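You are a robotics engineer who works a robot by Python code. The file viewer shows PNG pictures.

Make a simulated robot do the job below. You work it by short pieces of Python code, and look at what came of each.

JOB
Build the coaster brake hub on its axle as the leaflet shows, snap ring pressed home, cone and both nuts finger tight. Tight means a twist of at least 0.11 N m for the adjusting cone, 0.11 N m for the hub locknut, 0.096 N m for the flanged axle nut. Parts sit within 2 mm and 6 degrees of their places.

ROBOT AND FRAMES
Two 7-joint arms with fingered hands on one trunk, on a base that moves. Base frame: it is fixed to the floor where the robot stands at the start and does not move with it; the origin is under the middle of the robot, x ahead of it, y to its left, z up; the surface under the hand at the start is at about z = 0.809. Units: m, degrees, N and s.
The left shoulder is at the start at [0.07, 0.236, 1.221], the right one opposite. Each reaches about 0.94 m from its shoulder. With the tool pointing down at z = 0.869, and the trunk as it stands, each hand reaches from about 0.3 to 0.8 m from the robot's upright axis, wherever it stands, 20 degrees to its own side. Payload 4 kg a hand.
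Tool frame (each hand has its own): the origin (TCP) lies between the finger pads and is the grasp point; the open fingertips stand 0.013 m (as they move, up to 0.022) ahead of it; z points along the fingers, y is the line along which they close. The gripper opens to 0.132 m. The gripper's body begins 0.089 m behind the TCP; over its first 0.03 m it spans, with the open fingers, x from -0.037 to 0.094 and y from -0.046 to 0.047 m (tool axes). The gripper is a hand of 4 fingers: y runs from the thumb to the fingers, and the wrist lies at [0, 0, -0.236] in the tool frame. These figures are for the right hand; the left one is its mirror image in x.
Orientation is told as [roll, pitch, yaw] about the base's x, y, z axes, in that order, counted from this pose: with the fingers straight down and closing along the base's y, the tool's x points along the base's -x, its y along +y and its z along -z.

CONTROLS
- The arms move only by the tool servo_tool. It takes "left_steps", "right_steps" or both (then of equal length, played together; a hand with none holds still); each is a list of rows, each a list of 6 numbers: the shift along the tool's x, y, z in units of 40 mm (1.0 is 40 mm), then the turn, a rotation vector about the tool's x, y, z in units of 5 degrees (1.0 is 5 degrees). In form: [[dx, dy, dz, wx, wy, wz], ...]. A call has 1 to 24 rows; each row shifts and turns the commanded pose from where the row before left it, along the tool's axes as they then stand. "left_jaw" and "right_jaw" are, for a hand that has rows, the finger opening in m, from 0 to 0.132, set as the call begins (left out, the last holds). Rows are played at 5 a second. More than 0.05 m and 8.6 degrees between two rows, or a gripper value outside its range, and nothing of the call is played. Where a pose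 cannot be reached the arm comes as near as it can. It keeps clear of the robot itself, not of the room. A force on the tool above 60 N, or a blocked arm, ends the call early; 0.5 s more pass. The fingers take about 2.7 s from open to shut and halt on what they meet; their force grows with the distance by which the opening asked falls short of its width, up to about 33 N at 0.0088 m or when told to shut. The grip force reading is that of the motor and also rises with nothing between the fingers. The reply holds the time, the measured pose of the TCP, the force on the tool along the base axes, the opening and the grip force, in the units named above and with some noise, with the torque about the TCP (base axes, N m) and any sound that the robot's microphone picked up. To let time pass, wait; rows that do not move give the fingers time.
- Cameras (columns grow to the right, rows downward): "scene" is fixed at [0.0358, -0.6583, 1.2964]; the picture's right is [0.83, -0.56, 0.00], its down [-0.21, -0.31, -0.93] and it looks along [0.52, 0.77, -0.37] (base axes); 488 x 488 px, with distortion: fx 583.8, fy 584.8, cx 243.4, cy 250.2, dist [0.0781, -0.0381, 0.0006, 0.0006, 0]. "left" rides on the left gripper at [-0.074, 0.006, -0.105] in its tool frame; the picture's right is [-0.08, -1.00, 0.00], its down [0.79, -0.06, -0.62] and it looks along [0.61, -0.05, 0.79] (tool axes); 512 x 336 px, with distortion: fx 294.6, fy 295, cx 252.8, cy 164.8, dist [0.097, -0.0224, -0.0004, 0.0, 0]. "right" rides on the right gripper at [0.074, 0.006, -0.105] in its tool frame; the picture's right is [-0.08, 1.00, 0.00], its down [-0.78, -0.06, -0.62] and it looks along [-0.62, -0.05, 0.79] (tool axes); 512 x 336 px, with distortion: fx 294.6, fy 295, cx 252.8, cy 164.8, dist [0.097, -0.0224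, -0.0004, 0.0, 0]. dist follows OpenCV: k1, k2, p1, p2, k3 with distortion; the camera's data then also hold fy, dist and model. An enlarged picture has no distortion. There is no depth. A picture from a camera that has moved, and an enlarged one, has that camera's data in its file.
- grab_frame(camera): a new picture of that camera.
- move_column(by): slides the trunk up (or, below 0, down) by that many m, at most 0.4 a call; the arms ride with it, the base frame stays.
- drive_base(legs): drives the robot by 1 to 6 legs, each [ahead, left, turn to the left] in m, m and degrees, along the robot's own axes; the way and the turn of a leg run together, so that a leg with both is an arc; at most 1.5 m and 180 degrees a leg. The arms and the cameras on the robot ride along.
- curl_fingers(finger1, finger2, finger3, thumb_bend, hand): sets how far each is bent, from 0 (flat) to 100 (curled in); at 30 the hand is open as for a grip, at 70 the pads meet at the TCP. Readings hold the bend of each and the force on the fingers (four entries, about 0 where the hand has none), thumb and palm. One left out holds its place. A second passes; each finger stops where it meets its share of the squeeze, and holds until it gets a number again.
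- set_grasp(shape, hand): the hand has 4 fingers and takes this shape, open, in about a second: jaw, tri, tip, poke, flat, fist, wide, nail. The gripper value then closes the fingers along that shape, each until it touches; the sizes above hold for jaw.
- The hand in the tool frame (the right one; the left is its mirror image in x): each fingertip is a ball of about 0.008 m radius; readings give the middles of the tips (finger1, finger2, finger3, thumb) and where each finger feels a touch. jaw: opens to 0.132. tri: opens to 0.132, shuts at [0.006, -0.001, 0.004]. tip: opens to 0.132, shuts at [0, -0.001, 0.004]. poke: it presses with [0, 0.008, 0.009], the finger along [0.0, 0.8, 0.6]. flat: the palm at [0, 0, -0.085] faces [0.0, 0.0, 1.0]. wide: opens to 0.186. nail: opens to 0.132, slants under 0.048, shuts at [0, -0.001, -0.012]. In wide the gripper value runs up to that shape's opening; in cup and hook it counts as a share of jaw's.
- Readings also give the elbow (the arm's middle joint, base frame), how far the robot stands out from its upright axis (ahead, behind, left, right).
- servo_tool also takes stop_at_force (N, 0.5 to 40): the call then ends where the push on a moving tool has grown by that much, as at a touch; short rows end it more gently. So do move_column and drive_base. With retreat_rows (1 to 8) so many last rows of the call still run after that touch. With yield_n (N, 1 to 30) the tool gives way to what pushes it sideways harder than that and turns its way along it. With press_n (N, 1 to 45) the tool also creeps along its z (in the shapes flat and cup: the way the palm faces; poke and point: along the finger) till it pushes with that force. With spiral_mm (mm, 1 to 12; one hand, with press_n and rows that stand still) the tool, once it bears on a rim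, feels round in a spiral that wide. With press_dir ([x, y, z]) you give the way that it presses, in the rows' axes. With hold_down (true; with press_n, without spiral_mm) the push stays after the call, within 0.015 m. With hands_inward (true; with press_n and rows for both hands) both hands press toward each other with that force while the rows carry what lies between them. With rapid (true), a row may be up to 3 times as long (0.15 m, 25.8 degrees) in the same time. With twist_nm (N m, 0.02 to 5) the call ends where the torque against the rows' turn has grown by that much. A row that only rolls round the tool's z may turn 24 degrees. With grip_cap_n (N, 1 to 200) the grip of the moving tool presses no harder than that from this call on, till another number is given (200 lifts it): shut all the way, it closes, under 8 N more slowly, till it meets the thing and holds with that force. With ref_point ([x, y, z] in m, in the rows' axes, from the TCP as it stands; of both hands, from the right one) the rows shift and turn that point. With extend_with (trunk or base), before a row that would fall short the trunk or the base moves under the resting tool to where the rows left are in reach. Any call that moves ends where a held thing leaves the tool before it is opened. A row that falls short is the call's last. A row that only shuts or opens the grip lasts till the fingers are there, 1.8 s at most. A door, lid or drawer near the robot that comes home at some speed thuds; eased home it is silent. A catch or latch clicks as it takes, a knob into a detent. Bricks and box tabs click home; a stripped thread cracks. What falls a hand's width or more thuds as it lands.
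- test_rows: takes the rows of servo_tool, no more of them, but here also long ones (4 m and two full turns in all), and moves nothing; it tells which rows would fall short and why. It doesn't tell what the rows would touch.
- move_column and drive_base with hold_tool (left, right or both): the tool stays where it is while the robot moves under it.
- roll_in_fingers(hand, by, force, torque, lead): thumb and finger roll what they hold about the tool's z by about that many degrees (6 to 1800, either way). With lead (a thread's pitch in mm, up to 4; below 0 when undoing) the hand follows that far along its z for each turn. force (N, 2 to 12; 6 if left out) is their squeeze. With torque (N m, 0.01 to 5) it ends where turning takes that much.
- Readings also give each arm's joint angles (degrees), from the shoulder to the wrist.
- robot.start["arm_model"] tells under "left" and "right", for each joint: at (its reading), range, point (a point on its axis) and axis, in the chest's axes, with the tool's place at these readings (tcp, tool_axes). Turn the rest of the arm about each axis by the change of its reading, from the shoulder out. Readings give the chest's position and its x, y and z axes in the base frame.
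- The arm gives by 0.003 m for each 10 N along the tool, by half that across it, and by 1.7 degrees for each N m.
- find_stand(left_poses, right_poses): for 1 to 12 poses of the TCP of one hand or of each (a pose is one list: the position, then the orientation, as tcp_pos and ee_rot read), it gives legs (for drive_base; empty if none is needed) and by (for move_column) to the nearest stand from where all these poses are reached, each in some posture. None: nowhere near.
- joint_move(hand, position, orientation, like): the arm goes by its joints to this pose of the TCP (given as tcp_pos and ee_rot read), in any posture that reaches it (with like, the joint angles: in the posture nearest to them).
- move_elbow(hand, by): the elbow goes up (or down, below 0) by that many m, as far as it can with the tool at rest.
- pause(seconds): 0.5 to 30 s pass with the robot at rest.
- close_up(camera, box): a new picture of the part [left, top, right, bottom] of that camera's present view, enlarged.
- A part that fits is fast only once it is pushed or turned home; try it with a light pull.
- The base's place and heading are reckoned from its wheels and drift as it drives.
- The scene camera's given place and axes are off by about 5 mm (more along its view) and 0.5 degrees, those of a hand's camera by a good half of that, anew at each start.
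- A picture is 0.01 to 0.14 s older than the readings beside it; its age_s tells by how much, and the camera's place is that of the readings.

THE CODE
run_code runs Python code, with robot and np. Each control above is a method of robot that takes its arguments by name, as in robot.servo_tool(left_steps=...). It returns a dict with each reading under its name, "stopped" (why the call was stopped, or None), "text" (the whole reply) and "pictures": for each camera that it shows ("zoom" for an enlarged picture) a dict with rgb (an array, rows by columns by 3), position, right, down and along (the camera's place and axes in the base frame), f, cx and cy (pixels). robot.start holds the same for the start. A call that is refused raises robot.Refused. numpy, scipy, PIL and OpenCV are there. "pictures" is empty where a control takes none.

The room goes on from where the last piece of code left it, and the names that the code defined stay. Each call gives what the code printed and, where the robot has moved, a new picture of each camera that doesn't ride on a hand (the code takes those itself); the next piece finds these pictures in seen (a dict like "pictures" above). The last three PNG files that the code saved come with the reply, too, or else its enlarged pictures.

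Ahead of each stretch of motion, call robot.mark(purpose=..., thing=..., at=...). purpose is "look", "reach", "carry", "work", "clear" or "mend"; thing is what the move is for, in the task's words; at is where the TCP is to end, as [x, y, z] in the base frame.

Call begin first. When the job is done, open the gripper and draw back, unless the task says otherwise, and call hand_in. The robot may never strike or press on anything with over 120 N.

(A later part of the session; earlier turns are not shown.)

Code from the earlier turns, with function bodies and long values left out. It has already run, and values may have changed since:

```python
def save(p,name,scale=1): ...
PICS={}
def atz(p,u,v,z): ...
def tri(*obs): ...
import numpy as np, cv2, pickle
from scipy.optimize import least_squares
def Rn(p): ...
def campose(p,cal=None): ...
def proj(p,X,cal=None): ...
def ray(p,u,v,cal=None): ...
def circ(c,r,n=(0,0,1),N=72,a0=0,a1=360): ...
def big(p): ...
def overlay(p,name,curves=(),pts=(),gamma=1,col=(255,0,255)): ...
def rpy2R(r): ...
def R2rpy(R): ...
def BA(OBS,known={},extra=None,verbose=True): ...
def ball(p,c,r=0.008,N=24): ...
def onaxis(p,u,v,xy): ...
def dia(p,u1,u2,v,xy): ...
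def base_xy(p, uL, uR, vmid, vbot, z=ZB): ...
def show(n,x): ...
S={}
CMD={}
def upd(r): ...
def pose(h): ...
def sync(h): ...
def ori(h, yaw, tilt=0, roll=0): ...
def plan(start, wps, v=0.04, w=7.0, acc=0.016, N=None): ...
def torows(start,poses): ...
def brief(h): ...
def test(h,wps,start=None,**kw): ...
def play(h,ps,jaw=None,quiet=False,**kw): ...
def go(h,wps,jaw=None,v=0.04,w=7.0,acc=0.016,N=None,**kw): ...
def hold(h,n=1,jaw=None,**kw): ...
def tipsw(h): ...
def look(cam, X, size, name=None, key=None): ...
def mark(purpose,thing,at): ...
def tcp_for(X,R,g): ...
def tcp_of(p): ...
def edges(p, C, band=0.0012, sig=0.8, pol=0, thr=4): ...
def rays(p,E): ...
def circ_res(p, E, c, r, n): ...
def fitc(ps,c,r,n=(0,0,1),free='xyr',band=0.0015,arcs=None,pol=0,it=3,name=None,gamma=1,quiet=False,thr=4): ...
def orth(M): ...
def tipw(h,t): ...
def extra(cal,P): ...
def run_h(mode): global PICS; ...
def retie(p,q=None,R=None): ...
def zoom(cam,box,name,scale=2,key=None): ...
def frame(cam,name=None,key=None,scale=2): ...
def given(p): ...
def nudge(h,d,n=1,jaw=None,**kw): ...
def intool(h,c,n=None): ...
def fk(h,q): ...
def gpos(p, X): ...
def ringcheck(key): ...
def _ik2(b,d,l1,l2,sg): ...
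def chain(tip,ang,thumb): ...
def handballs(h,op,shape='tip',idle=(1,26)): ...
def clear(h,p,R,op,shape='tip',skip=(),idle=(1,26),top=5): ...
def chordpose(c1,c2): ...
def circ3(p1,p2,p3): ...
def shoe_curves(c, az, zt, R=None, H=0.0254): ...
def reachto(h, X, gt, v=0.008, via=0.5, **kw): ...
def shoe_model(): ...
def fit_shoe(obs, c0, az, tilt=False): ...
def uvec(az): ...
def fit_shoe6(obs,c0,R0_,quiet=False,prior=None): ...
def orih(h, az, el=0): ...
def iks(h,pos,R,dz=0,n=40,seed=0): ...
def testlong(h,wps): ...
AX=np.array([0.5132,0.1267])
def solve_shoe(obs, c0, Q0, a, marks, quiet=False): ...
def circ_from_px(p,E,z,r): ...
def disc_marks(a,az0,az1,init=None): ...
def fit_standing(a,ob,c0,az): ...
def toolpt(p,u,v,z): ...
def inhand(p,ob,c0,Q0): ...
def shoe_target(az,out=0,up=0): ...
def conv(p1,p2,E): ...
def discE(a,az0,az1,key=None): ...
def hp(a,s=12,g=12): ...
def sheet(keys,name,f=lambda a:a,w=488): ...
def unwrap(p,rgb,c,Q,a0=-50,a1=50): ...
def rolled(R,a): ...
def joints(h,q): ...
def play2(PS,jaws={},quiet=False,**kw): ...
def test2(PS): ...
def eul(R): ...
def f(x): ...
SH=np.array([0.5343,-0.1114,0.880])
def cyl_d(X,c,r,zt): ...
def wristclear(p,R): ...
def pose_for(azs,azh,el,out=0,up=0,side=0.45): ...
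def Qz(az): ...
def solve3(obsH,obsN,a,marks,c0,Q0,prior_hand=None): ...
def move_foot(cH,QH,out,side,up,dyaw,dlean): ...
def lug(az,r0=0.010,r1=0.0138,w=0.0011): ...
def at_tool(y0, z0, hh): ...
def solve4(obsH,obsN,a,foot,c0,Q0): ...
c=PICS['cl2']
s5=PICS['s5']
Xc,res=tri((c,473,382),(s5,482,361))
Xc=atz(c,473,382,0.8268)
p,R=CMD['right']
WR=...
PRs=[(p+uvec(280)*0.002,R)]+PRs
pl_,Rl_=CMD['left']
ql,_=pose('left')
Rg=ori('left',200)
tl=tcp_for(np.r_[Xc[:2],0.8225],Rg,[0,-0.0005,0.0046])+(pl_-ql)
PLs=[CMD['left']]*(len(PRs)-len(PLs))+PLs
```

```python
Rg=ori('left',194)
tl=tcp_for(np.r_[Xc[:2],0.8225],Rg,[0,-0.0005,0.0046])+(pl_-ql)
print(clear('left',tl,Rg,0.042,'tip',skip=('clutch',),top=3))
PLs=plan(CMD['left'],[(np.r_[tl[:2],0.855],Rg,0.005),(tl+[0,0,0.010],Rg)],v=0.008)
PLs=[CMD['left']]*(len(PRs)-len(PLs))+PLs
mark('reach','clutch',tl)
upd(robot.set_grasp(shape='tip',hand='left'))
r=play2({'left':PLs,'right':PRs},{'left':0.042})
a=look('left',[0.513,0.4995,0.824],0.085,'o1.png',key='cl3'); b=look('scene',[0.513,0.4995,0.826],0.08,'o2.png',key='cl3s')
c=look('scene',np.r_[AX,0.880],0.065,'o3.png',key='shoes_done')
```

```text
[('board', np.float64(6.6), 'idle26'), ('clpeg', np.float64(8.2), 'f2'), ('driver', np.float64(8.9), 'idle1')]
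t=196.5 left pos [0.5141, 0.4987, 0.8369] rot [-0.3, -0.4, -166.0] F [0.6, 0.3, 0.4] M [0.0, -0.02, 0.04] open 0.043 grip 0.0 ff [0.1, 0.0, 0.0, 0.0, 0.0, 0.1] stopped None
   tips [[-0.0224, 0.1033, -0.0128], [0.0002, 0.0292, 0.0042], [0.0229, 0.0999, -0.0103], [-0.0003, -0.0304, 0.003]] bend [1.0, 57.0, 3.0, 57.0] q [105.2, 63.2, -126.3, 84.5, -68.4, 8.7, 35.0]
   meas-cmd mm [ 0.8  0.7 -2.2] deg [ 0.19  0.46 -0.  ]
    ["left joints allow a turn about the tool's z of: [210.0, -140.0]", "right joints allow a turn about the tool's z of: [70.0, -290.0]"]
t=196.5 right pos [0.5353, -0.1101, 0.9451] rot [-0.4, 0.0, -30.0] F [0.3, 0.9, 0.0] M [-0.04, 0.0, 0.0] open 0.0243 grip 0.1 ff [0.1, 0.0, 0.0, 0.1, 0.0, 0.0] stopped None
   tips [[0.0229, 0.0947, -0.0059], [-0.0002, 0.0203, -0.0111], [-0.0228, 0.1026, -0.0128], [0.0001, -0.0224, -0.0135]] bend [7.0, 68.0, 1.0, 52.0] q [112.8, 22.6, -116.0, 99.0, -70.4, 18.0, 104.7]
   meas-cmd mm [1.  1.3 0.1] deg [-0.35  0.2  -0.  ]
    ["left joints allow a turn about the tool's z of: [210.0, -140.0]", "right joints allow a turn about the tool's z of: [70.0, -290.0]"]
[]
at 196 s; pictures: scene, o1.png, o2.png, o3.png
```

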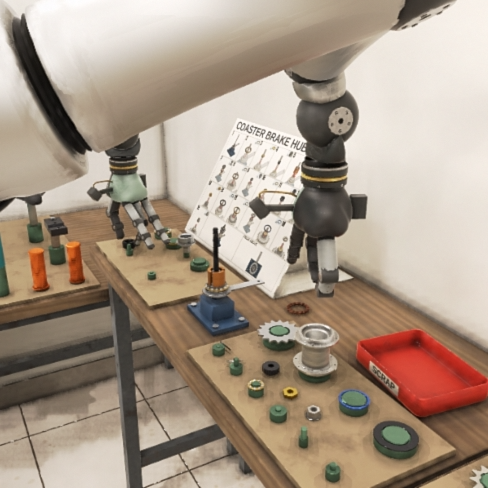

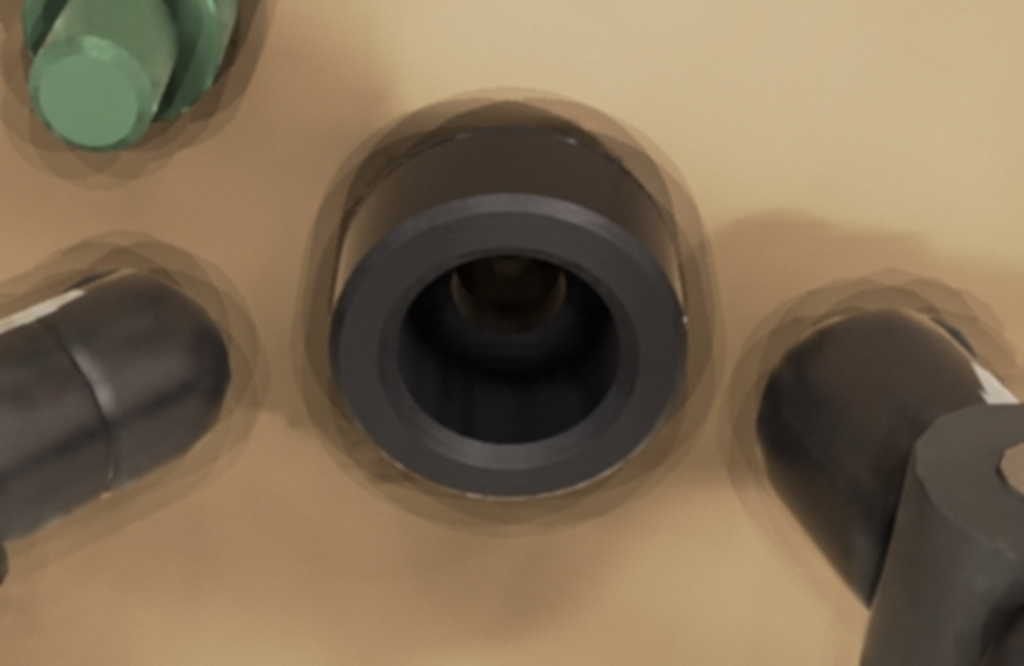

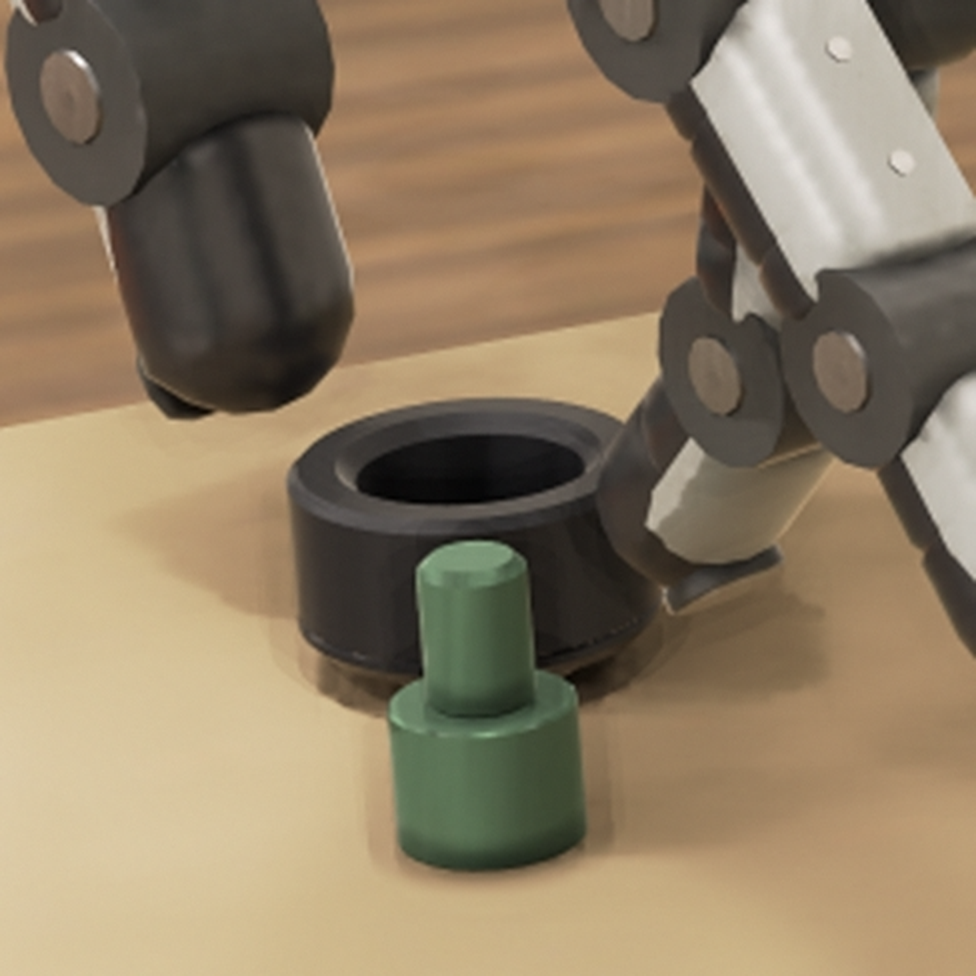

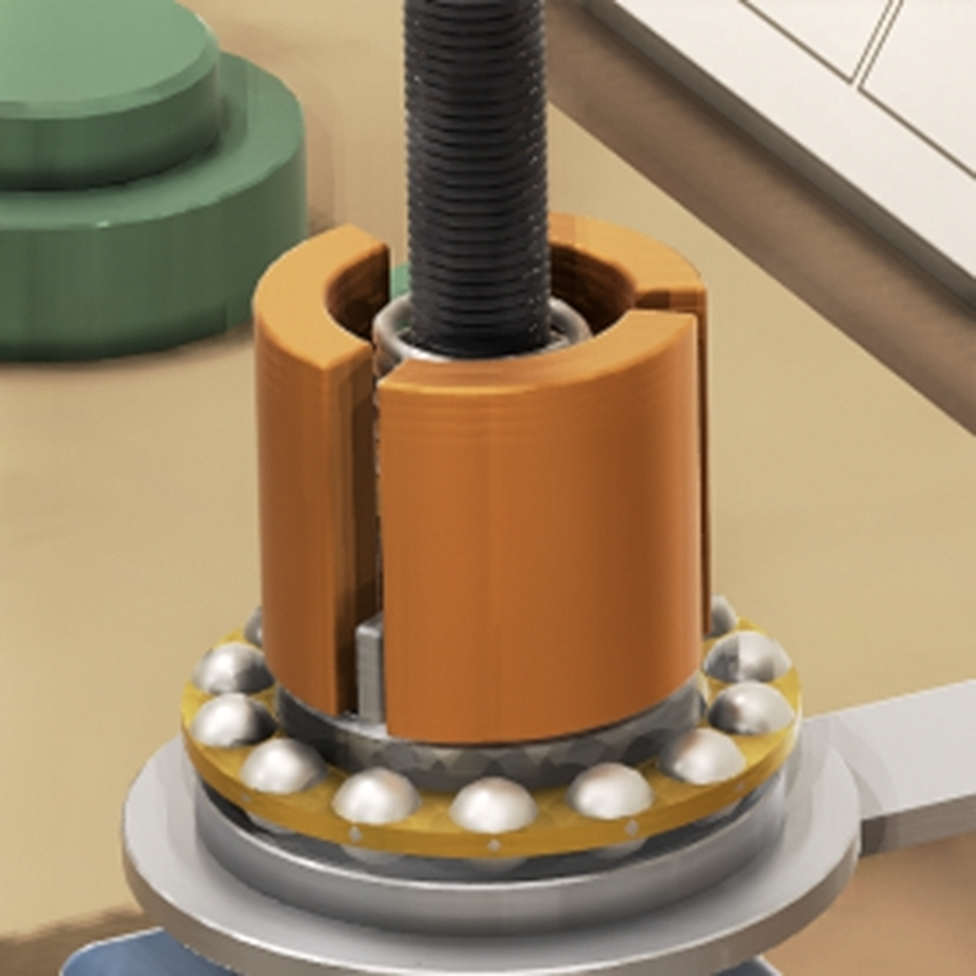

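```python
h='left'
a=PICS['cl3']; b=PICS['cl3s']
print(tri((a,510,353),(b,471,465)))
L=atz(a,342,348,0.8275);Rr_=atz(a,676,358,0.8275); print(np.linalg.norm(L-Rr_))
Xc=atz(a,510,353,0.8275); print(Xc,intool(h,Xc))
reachto(h,Xc-[0,0,0.0052],[0,0.0,0.004],v=0.006,stop_at_force=4)
r=hold(h,3,jaw=0.0,grip_cap_n=6); print(r.get('left_touch'))
if S['left_opening']>0.02:
    mark('carry','clutch',np.r_[AX,0.905])
    p,R=CMD[h]; r=play(h,[(p+[0,0,0.004],R),(p+[0,-0.001,0.014],R),(p+[0,-0.004,0.032],R)])
    q=pose(h)[0]
    a=look('left',q-[0,0,0.003],0.07,'o1.png',key='cl4'); b=look('scene',q-[0,0,0.004],0.06,None,key='cl4s'); overlay(b,'o2.png',[],gamma=0.6)
```

```text
(array([0.512 , 0.4993, 0.8282]), [0.5, 0.5])
0.027397415418554914
[0.513  0.4994 0.8275] [-0.0008 -0.0009  0.0094]
shift mm [ -1.1   0.7 -10.6]
t=197.3 left pos [0.5116, 0.5003, 0.8255] rot [-0.2, -0.4, -166.0] F [0.3, 0.0, -0.6] M [0.02, -0.01, -0.01] open 0.043 grip 0.0 ff [0.1, 0.0, 0.0, 0.1, 0.0, 0.0] stopped None
   tips [[-0.0224, 0.1033, -0.0128], [0.0002, 0.0292, 0.0042], [0.0229, 0.0999, -0.0103], [-0.0003, -0.0304, 0.003]] bend [1.0, 57.0, 3.0, 57.0] q [103.7, 63.1, -126.3, 84.2, -66.9, 8.4, 34.9]
   meas-cmd mm [-0.6  1.6 -3. ] deg [ 0.1   0.44 -0.  ]
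    ["left joints allow a turn about the tool's z of: [210.0, -140.0]"]
t=199.0 left pos [0.5116, 0.5004, 0.8257] rot [-0.2, -0.4, -166.0] F [-0.5, 0.4, -0.6] M [-0.02, 0.01, 0.02] open 0.0264 grip 5.8 ff [0.0, 5.6, 0.0, 0.1, 5.6, 0.0] stopped None
   tips [[-0.0227, 0.0934, -0.0044], [-0.0002, 0.0207, 0.0049], [0.0225, 0.0929, -0.0029], [0.0, -0.0225, 0.0032]] bend [11.0, 63.0, 11.0, 62.0] q [103.7, 63.1, -126.3, 84.2, -66.9, 8.4, 34.9]
   meas-cmd mm [-0.6  1.7 -2.8] deg [ 0.1   0.44 -0.  ]
    ["left joints allow a turn about the tool's z of: [210.0, -140.0]"]
[None, [0.0001, 0.0144, 0.0046], None, [0.0006, -0.015, 0.0035]]
t=200.1 left pos [0.5125, 0.4963, 0.8578] rot [-0.2, -0.2, -165.9] F [-0.2, -0.3, -1.2] M [0.02, -0.01, -0.03] open 0.0264 grip 6.3 ff [0.0, 5.4, 0.0, 0.1, 5.4, 0.0] stopped None
   tips [[-0.0229, 0.0814, 0.0022], [-0.0002, 0.0207, 0.0049], [0.0219, 0.079, 0.0025], [0.0, -0.0225, 0.0032]] bend [23.0, 63.0, 25.0, 62.0] q [107.3, 64.0, -124.8, 86.0, -71.7, 8.6, 35.2]
   meas-cmd mm [ 0.3  1.6 -2.7] deg [0.15 0.24 0.1 ]
    ["left joints allow a turn about the tool's z of: [210.0, -140.0]"]
at 200 s; pictures: scene, o1.png, o2.png
```

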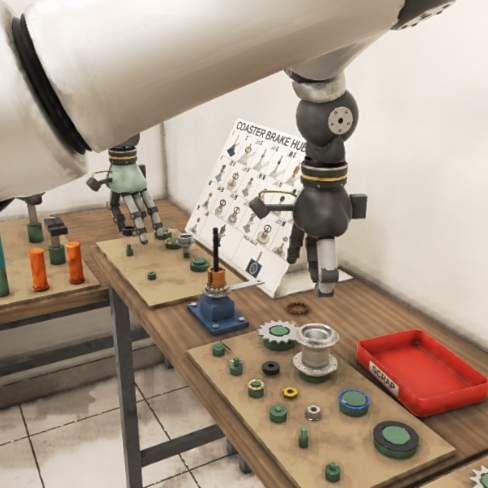

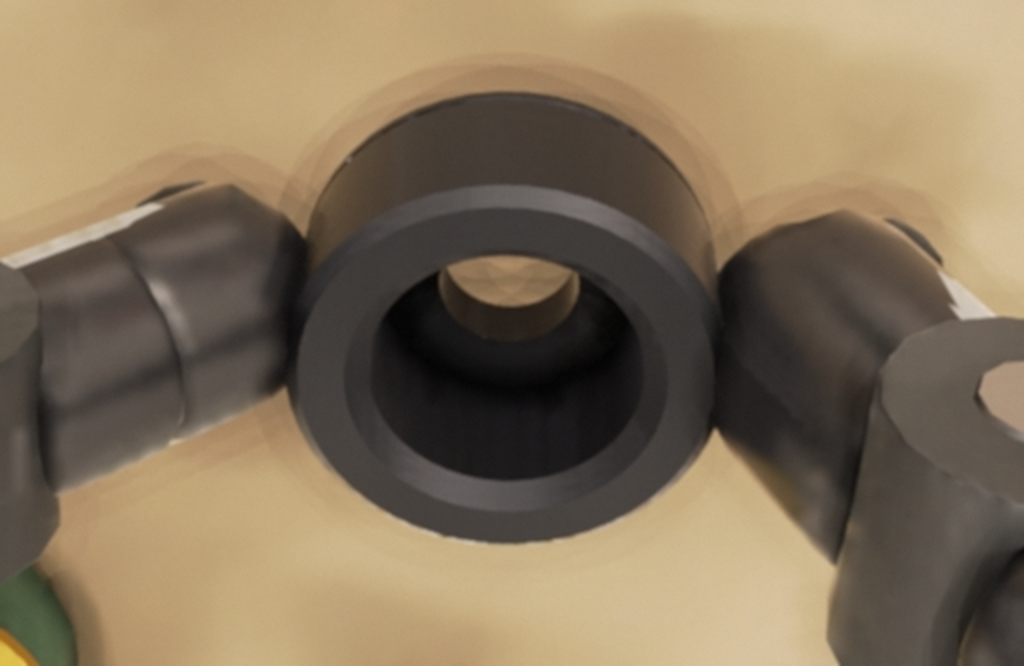

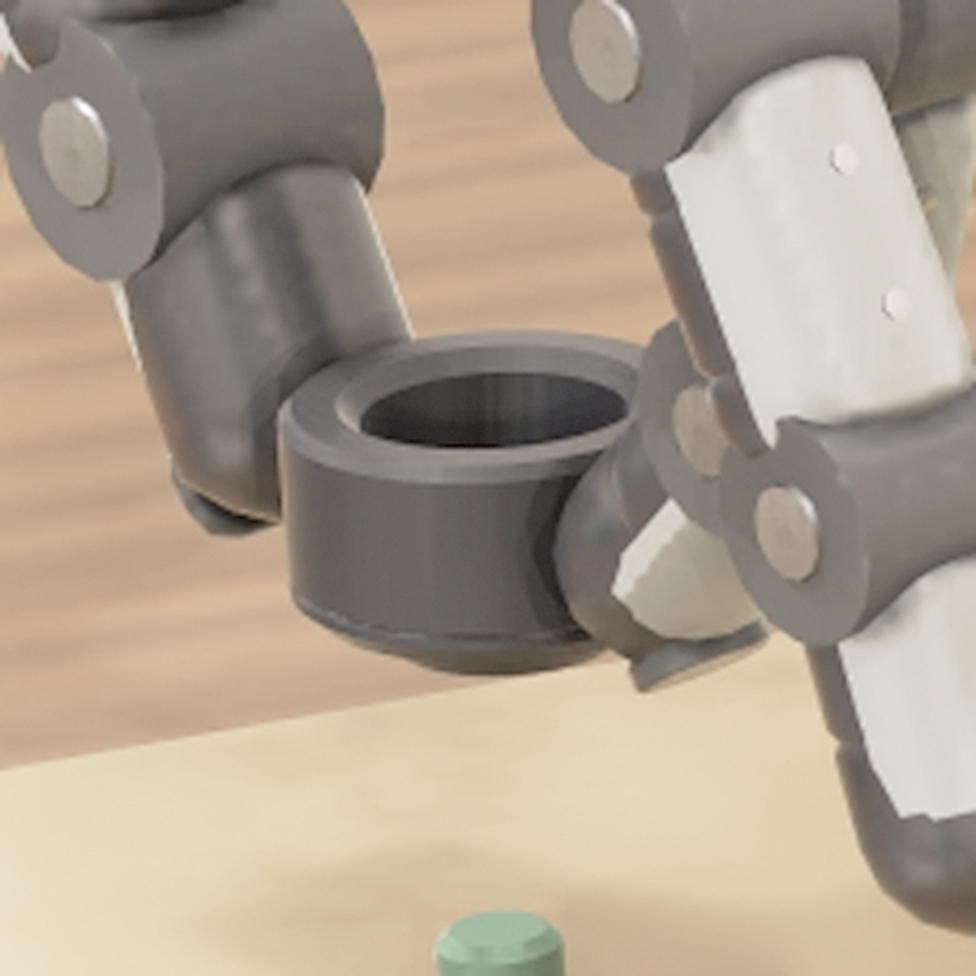

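```python
a=PICS['cl4']; b=PICS['cl4s']
def ringfit(a,rings,c0,n0=(0,0,1),prior=None,extra=None):
    # rings: (picture, pixel list, radius, depth under the top); None radius/depth are fitted
    unk=[(i,j) for i,r in enumerate(rings) for j in (2,3) if isinstance(r[j],list)]
    def up(x):
        n=np.array(n0,float)+[x[3],x[4],0]; n/=np.linalg.norm(n); v=[list(r) for r in rings]
        for k,(i,j) in enumerate(unk): v[i][j]=x[5+k]/1000
        return np.array(c0)+x[:3]/1000,n,v
    def f(x):
        c,n,v=up(x); return np.concatenate([circ_res(p,np.array(px,float),c-n*d,r,n)*1000 for p,px,r,d in v]+[x[3:5]*(0.5 if prior is None else prior),x[:3]*0.002])
    s=least_squares(f,np.r_[np.zeros(5),[rings[i][j][0]*1000 for i,j in unk]],loss='soft_l1',f_scale=0.1); c,n,v=up(s.x)
    print('centre',c.round(4),'n',n.round(3),'r,d',[(round(r*1000,1),round(d*1000,1)) for _,_,r,d in v],'res',np.abs(s.fun).max().round(2))
    return c,n,v
q,R=pose('left')
rings=[(a,[(297,375),(507,208),(714,385),(505,541),(360,262),(660,270),(352,490),(660,492)],[0.01375],0.0),
       (a,[(345,375),(507,246),(667,385),(505,510)],[0.0107],0.0),
       (a,[(509,92),(400,122),(620,125),(335,178),(685,185)],0.01485,[0.0123]),
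       (a,[(439,278),(510,341),(580,285),(460,322),(560,324)],[0.0052],[0.013]),
       (a,[(510,306),(470,295),(550,296),(448,272),(572,275)],[0.0052],[0.017]),
       (b,[(292,408),(400,344),(500,330),(600,338),(400,458),(500,462),(570,455)],0.01375,0.0),
       (b,[(300,607),(350,628),(430,641),(500,642),(570,637)],0.01485,[0.0123]),
       (b,[(430,665),(500,674),(560,669)],[0.0095],0.0172)]
cC,nC,v=ringfit(a,rings,q+R@[0,0,-0.001])
overlay(a,'o1.png',[circ(cC-nC*d,r,nC) for _,_,r,d in v],gamma=0.6); overlay(b,'o2.png',[circ(cC-nC*d,r,nC) for _,_,r,d in v],gamma=0.6)
print(intool('left',cC,nC))
```

```text
centre [0.5128 0.4961 0.8608] n [ 0.014 -0.007  1.   ] r,d [(np.float64(13.6), 0.0), (np.float64(10.6), 0.0), (14.8, np.float64(11.9)), (np.float64(5.0), np.float64(12.3)), (np.float64(5.0), np.float64(16.8)), (13.8, 0.0), (14.8, np.float64(13.1)), (np.float64(9.7), 17.2)] res 0.53
(array([ 0.0003,  0.0002, -0.003 ]), array([ 0.008 ,  0.0061, -0.9999]))
at 200 s; pictures: o1.png, o2.png
```

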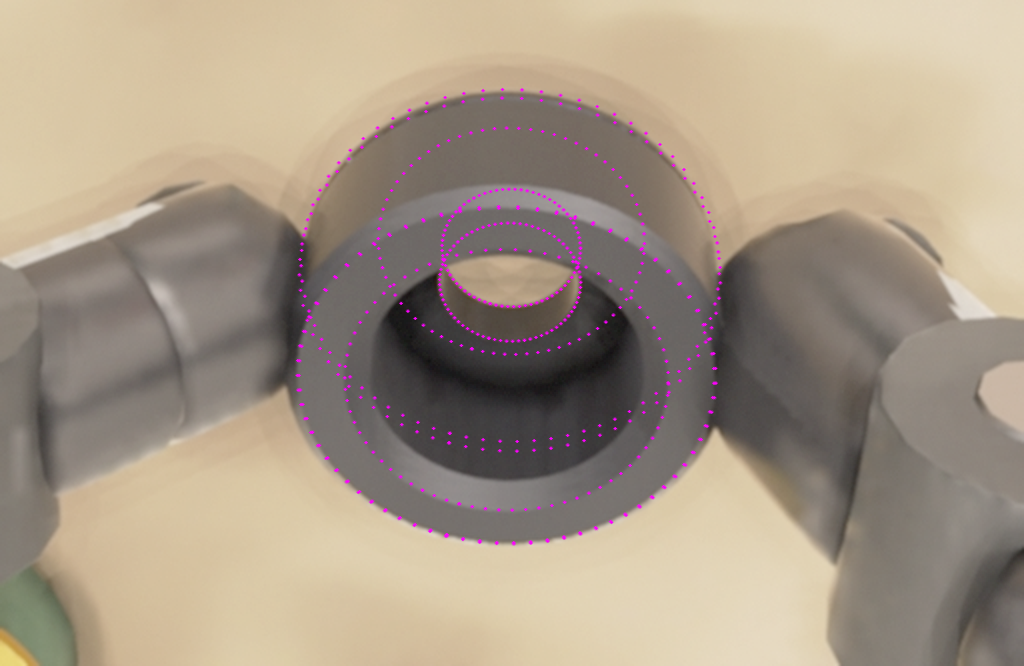

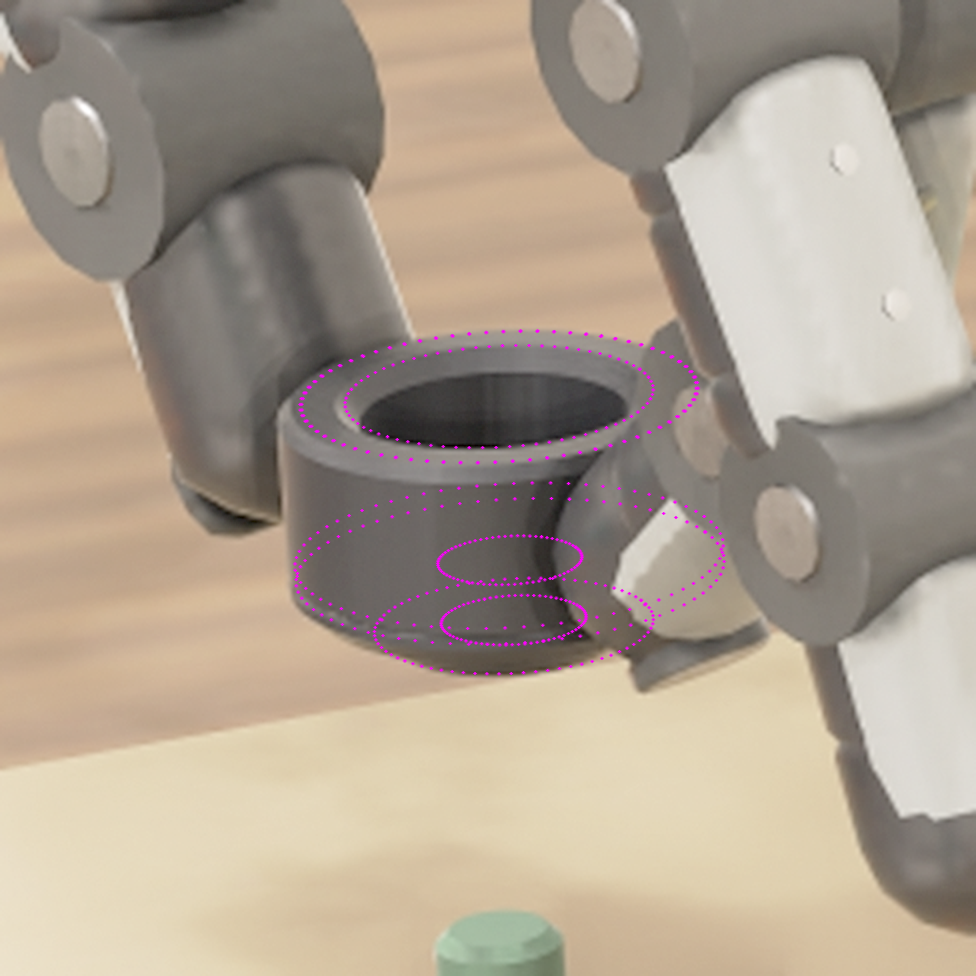

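```python
h='left'
gC=np.array([0.0003,0.0002,-0.0027]); gH=gC+[0,0,0.017]
TIP=np.r_[AX,0.9702]
Rg=ori(h,190)
p,R=CMD[h]
over=tcp_for(TIP+[0,0,0.005],Rg,gH)+[0,0,0.001]
W=[(np.array([0.510,0.45,0.93]),ori(h,193),0.04),(np.array([0.508,0.26,1.012]),Rg,0.06),(over+[0,0.006,0.018],Rg,0.012),(over,Rg)]
ps=plan(CMD[h],W); print(len(ps),[ (round(float(x[0][1]),3),clear(h,*x,0.026,'tip',top=1)[0]) for x in ps][1:])
mark('carry','clutch',tcp_for(np.r_[AX,0.892],Rg,gH))
r=go(h,W)
q=pose(h)[0]
a=look('left',TIP+[0,0,0.002],0.085,'o1.png',key='cl5'); b=look('scene',TIP+[0,0,0.008],0.06,None,key='cl5s'); overlay(b,'o2.png',[],gamma=0.6)
```

```text
14 [(0.474, ('drivertop', np.float64(33.8), 'idle26')), (0.451, ('drivertop', np.float64(57.1), 'idle26')), (0.42, ('drivertop', np.float64(82.2), 'idle26')), (0.384, ('drivertop', np.float64(107.9), 'f2')), (0.349, ('axle', np.float64(104.5), 'idle1')), (0.313, ('axle', np.float64(73.9), 'idle1')), (0.275, ('axle', np.float64(50.9), 'idle1')), (0.237, ('axle', np.float64(35.4), 'idle26')), (0.198, ('axle', np.float64(29.5), 'idle26')), (0.162, ('axle', np.float64(27.8), 'f2')), (0.141, ('axle', np.float64(25.6), 'f2')), (0.13, ('axle', np.float64(20.0), 'f2')), (0.127, ('axle', np.float64(13.9), 'th'))]
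t=204.1 left pos [0.5136, 0.1291, 0.9898] rot [0.1, -0.4, -170.1] F [0.0, 0.0, -1.0] M [0.0, 0.0, 0.02] open 0.0263 grip 5.9 ff [0.1, 5.4, 0.1, 0.0, 5.4, 0.1] stopped None
   tips [[-0.0229, 0.0776, 0.0041], [-0.0002, 0.0207, 0.0049], [0.0234, 0.0769, 0.002], [0.0005, -0.0221, 0.0026]] bend [27.0, 63.0, 27.0, 62.0] q [120.8, 26.1, -117.7, 105.5, -69.8, 23.2, 86.6]
   meas-cmd mm [ 0.7  2.3 -0.7] deg [-0.17  0.38 -0.1 ]
    ["left joints allow a turn about the tool's z of: [270.0, -90.0]"]
at 204 s; pictures: scene, o1.png, o2.png
```

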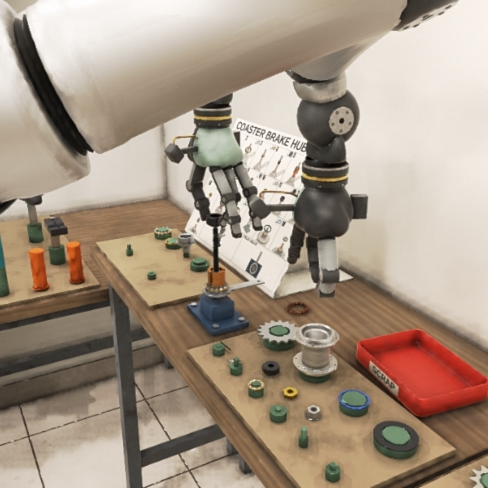

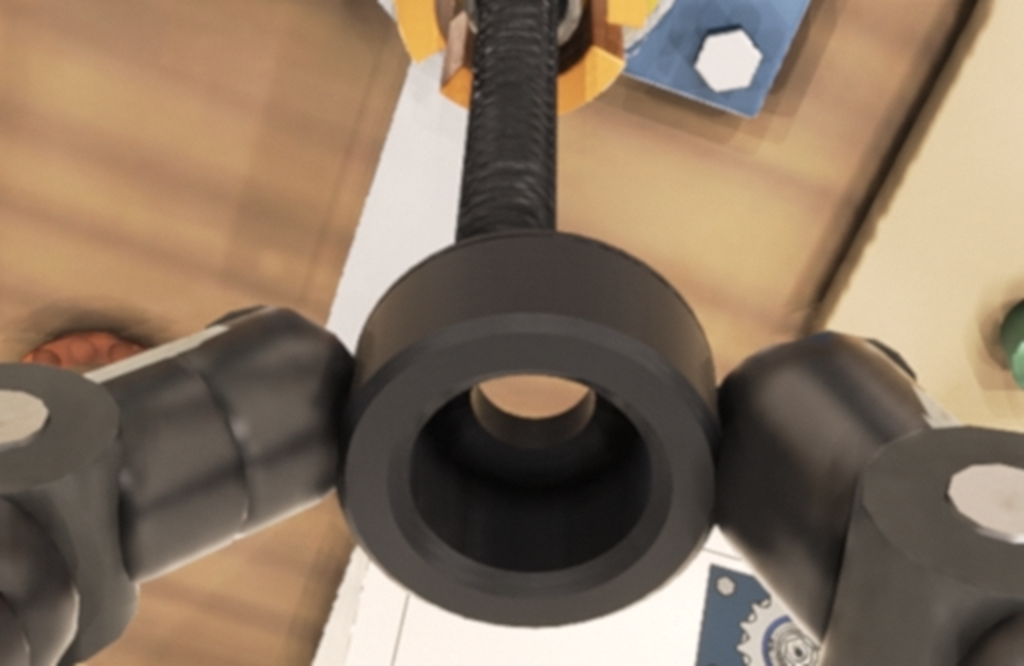

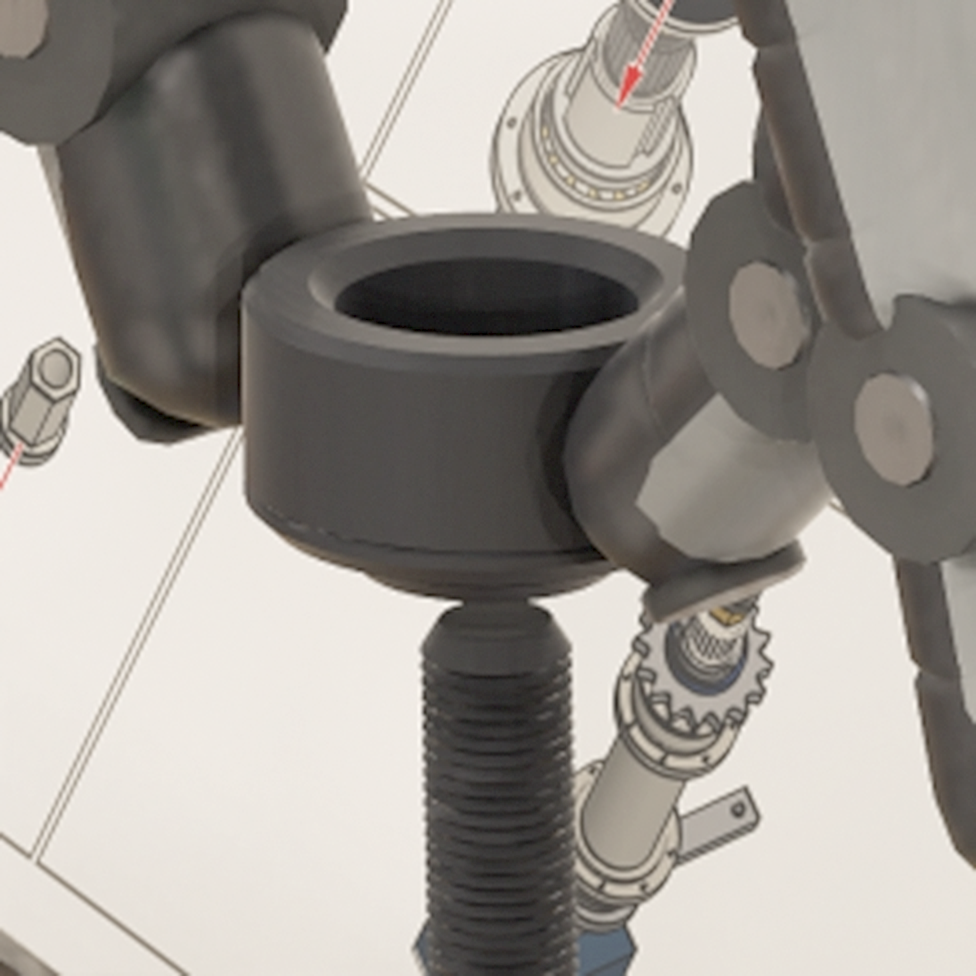

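```python
def herr(h,a,sc=(),axl=(),circs=(),pts=(),quiet=False):
    # error of the hand's reading: sc = (scene pic, point in tool, u, v); axl = pixels on the axle's middle line in a;
    # circs = (pixels in a, centre, r) of known level circles; pts = (known point,u,v) in a
    q,R=a['tcp']
    def f(x):
        a['dp']=np.r_[0,0,0,x/1000]; r=[]
        for p,g,u,v in sc:
            X=q+x/1000+R@np.array(g); r.append((proj(p,X)-[u,v])*np.linalg.norm(X-p['position'])/(p['f']*p['scale'])*1000)
        for u,v in axl:
            o,d=ray(a,u,v); n=np.array([-d[1],d[0]])/np.linalg.norm(d[:2]); r.append([1000*n@(AX-o[:2])])
        for E,c,rr in circs: r.append(circ_res(a,np.array(E,float),c,rr,(0,0,1))*1000*np.sqrt(4/len(E)))
        for X,u,v in pts: r.append((proj(a,X)-[u,v])*np.linalg.norm(X-a['position'])/(a['f']*a['scale'])*1000)
        r.append(x*0.05); return np.concatenate(r)
    s=least_squares(f,np.zeros(3),loss='soft_l1',f_scale=0.3); f(s.x)
    if not quiet: print('hand err',s.x.round(1),'res',s.fun[:2*len(sc)+len(axl)].round(2),np.abs(s.fun).max().round(2))
    return s.x/1000
a=PICS['cl5'];b=PICS['cl5s']
print(proj(b,TIP))
a2=look('left',np.r_[AX,0.8563],0.075,None,key='cl5d')
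overlay(a2,'o1.png',[circ(np.r_[AX,0.8563],0.0248)])
q,R=pose(h); print(proj(a,q+R@gC))
e=herr(h,a,sc=[(b,gC,486,283)],axl=[(506.5,235),(518,0)])
print('hole',(q+e+R@gH-TIP)*1000)
```

```text
[495.9195 621.2628]
[532.2505 484.553 ]
hand err [ 1.2  1.2 -1.7] res [-0.01 -0.   -0.1   0.11] 0.11
hole [1.7883 3.4205 3.5719]
at 204 s; pictures: o1.png
```

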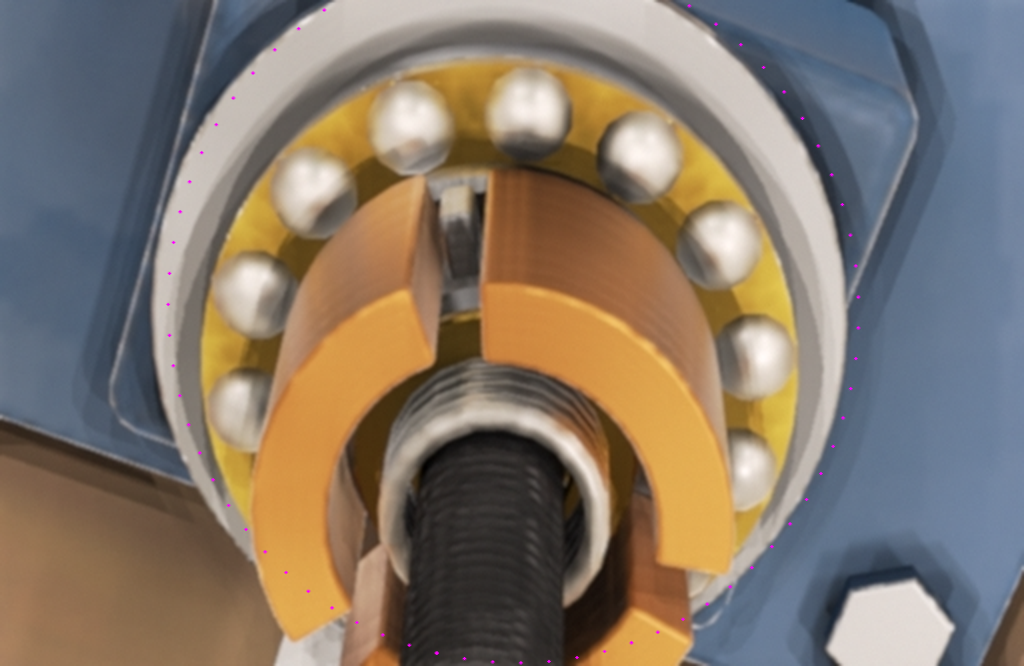

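```python
a2=PICS['cl5d']
cd,_,_=fitc(a2,np.r_[AX,0.8563]-e*[1,1,0],0.0248,free='xy',band=0.001,arcs=[[(70,150),(225,310)]],name='o1.png')
E=np.vstack([conv(a2,a,edges(a2,circ(cd,0.0248,N=25,a0=x,a1=y),0.0003)[0]) for x,y in ((70,150),(225,310))])
e=herr(h,a,sc=[(b,gC,486,283)],axl=[(506.5,235),(518,0)],circs=[(E,np.r_[AX,0.8563],0.0248)])
print('hole',(q+e+R@gH-TIP)*1000)
overlay(b,'o2.png',[circ(q+e+R@gC,0.01375,-R[:,2]),circ(q+e+R@gH,0.0095,-R[:,2]),circ(TIP,0.0035)],gamma=0.6)
```

```text
circle [0.5136 0.1258 0.8563] dia 49.60 n [0. 0. 1.] pts 56 inl 37 med 0.10
hand err [ 1.7  2.7 -2.3] res [-0.32  0.04 -1.46 -1.24] 1.46
hole [2.3126 4.8889 3.0201]
at 204 s; pictures: o1.png, o2.png
```

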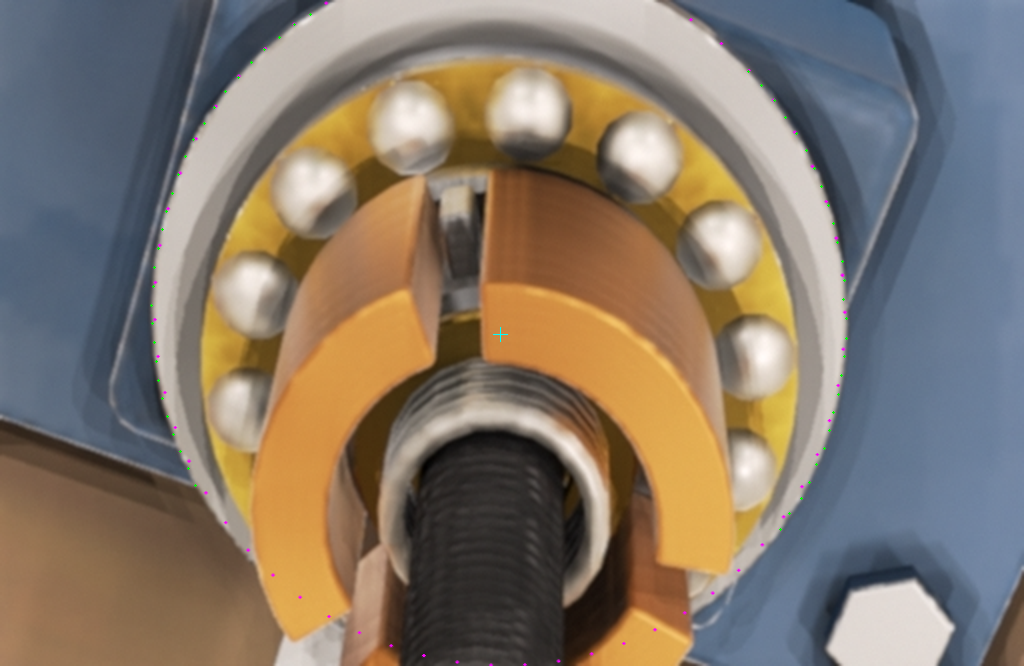

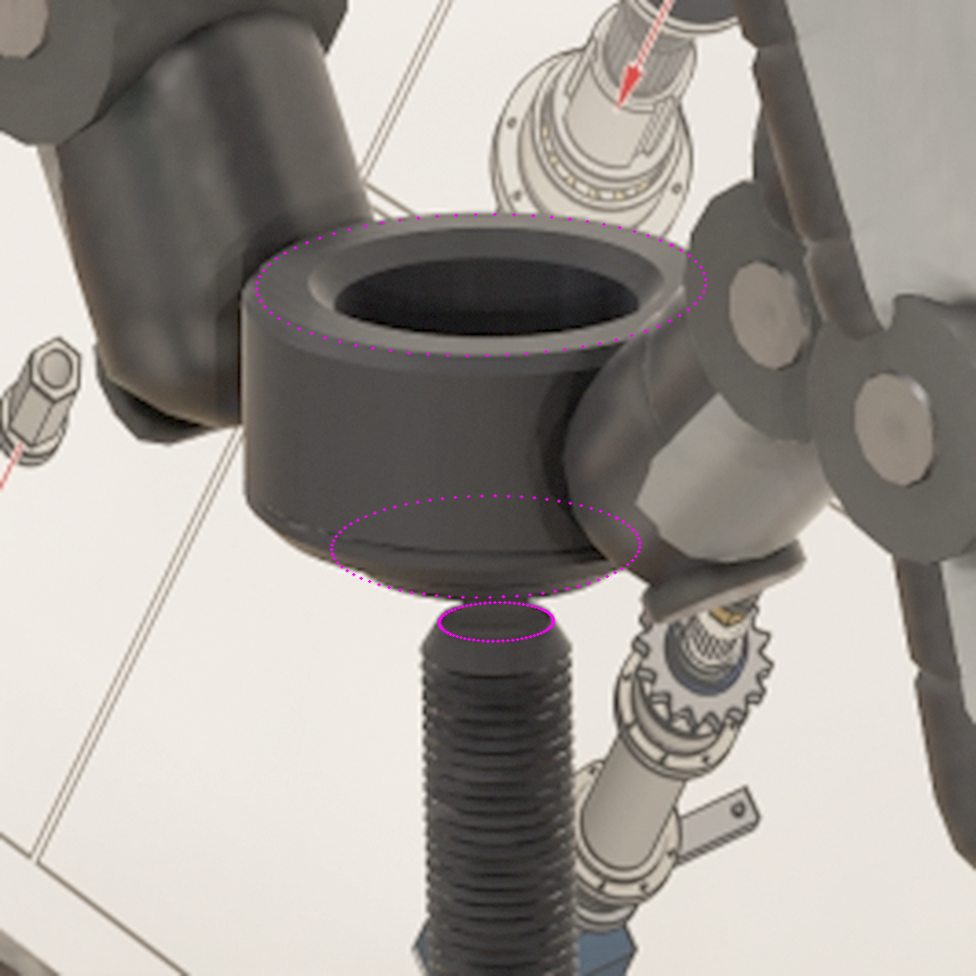

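```python
def markE(a,c,r,arcs,e0=(0,0,0),size=None,name=None):
    a.pop('dp',None)
    a2=look(a['cam'],np.array(c),size or 3.6*r,None)
    cd,_,_=fitc(a2,np.array(c)-np.array(e0)*[1,1,0],r,free='xy',band=0.0012,arcs=[arcs],name=name)
    return (np.vstack([conv(a2,a,edges(a2,circ(cd,r,N=25,a0=x,a1=y),0.0003)[0]) for x,y in arcs]),np.array(c),r)
DISC=np.r_[AX,0.8563]
M=markE(a,DISC,0.0248,[(70,310)],e0=(-0.0004,0.0009,0),name='o1.png')
e=herr(h,a,sc=[(b,gC,486,283)],axl=[(506.5,235),(518,0)],circs=[M])
print('hole',(q+e+R@gH-TIP)*1000)
```

```text
circle [0.5137 0.1258 0.8563] dia 49.60 n [0. 0. 1.] pts 81 inl 45 med 0.13
hand err [-0.2  0.9 -1.5] res [-0.98  0.05 -0.05  0.17] 0.98
hole [0.474  3.1319 3.8478]
at 204 s; pictures: o1.png
```

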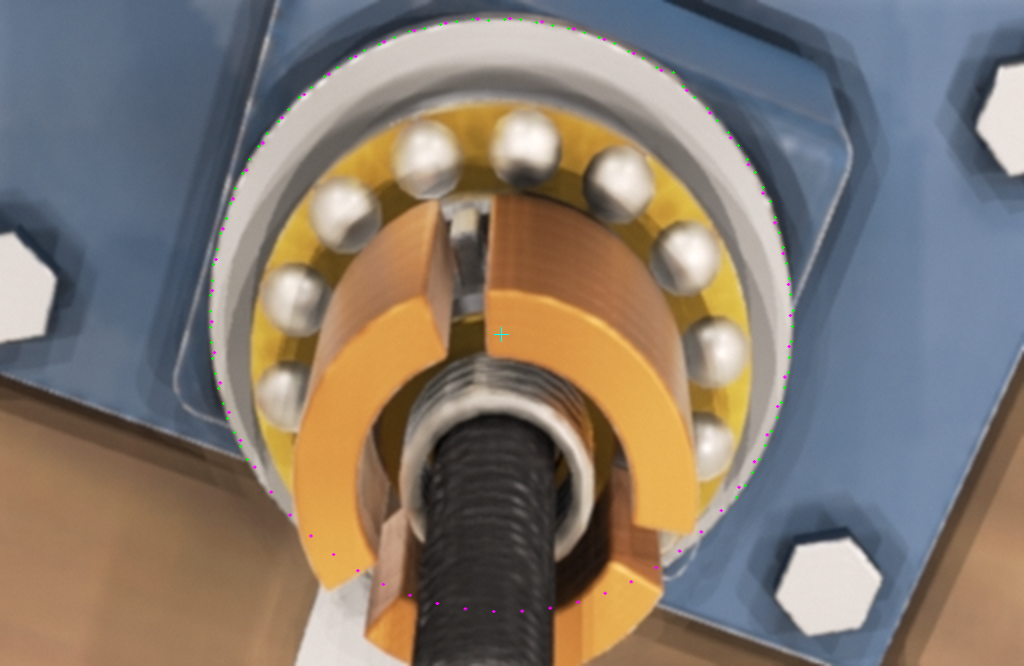

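```python
h='left'
p,R=CMD[h]
p1=p+[-0.0014,-0.0032,-0.0012]; p2=p1+[0,0,-0.011]
r=go(h,[(p1,R,0.0005),(p2,R)],v=0.003,stop_at_force=2.5)
a=look('left',TIP+[0,0,0.002],0.085,'o1.png',key='cl6'); b=look('scene',TIP+[0,0,0.0],0.06,None,key='cl6s'); overlay(b,'o2.png',[],gamma=0.6)
```

```text
t=205.6 left pos [0.513, 0.1261, 0.9756] rot [0.1, -0.4, -170.1] F [0.6, -0.6, -0.8] M [-0.03, -0.01, -0.03] open 0.0263 grip 6.0 ff [0.0, 5.6, 0.1, 0.0, 5.3, 0.1] stopped None
   tips [[-0.0229, 0.0776, 0.0041], [-0.0002, 0.0207, 0.0049], [0.0234, 0.0769, 0.002], [0.0005, -0.0221, 0.0026]] bend [27.0, 63.0, 27.0, 62.0] q [119.3, 25.9, -117.8, 105.9, -69.1, 21.6, 87.4]
   meas-cmd mm [ 1.5  2.5 -2.7] deg [-0.17  0.38 -0.1 ]
    ["left joints allow a turn about the tool's z of: [270.0, -90.0]"]
at 206 s; pictures: scene, o1.png, o2.png
```

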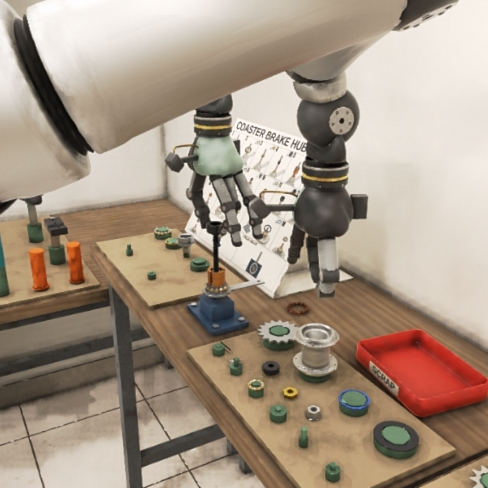

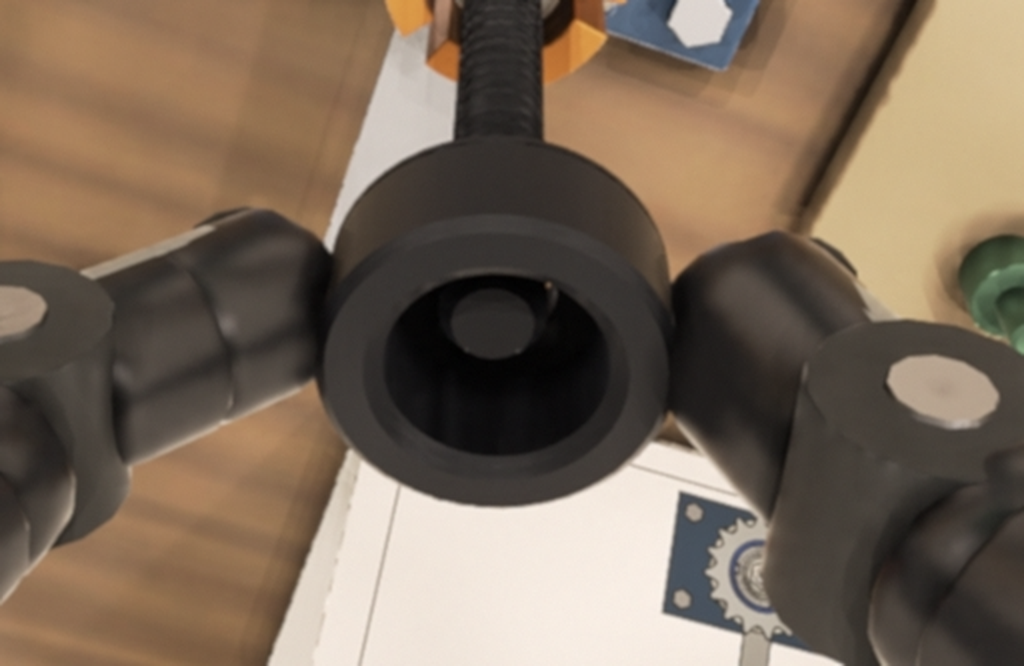

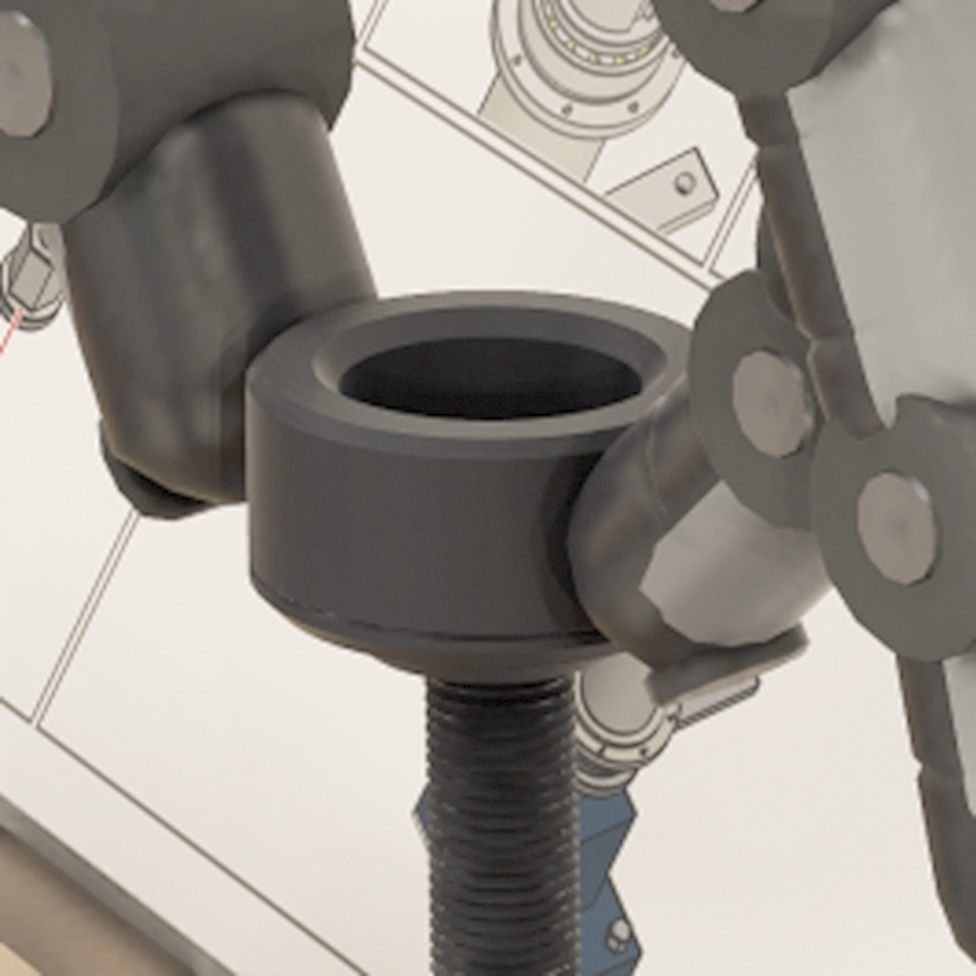

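```python
h='left'
p,R=CMD[h]
r=go(h,[(p+[0.0001,-0.0004,-0.0625],R)],v=0.012,yield_n=1.5)
a=look('left',np.r_[AX,0.897],0.085,'o1.png',key='cl7'); b=look('scene',np.r_[AX,0.895],0.06,None,key='cl7s'); overlay(b,'o2.png',[],gamma=0.6)
```

```text
t=207.3 left pos [0.5109, 0.1243, 0.9139] rot [0.1, -0.4, -170.1] F [0.3, -0.1, -0.9] M [0.0, 0.01, 0.02] open 0.0263 grip 5.7 ff [0.0, 5.5, 0.0, 0.0, 5.6, 0.0] stopped None
   tips [[-0.0229, 0.0776, 0.0041], [-0.0002, 0.0207, 0.0049], [0.0234, 0.0769, 0.002], [0.0005, -0.0221, 0.0026]] bend [27.0, 63.0, 27.0, 62.0] q [112.3, 25.2, -119.8, 105.1, -65.7, 14.6, 87.6]
   meas-cmd mm [0. 0. 0.] deg [0. 0. 0.]
    ["left joints allow a turn about the tool's z of: [270.0, -90.0]"]
at 207 s; pictures: scene, o1.png, o2.png
```

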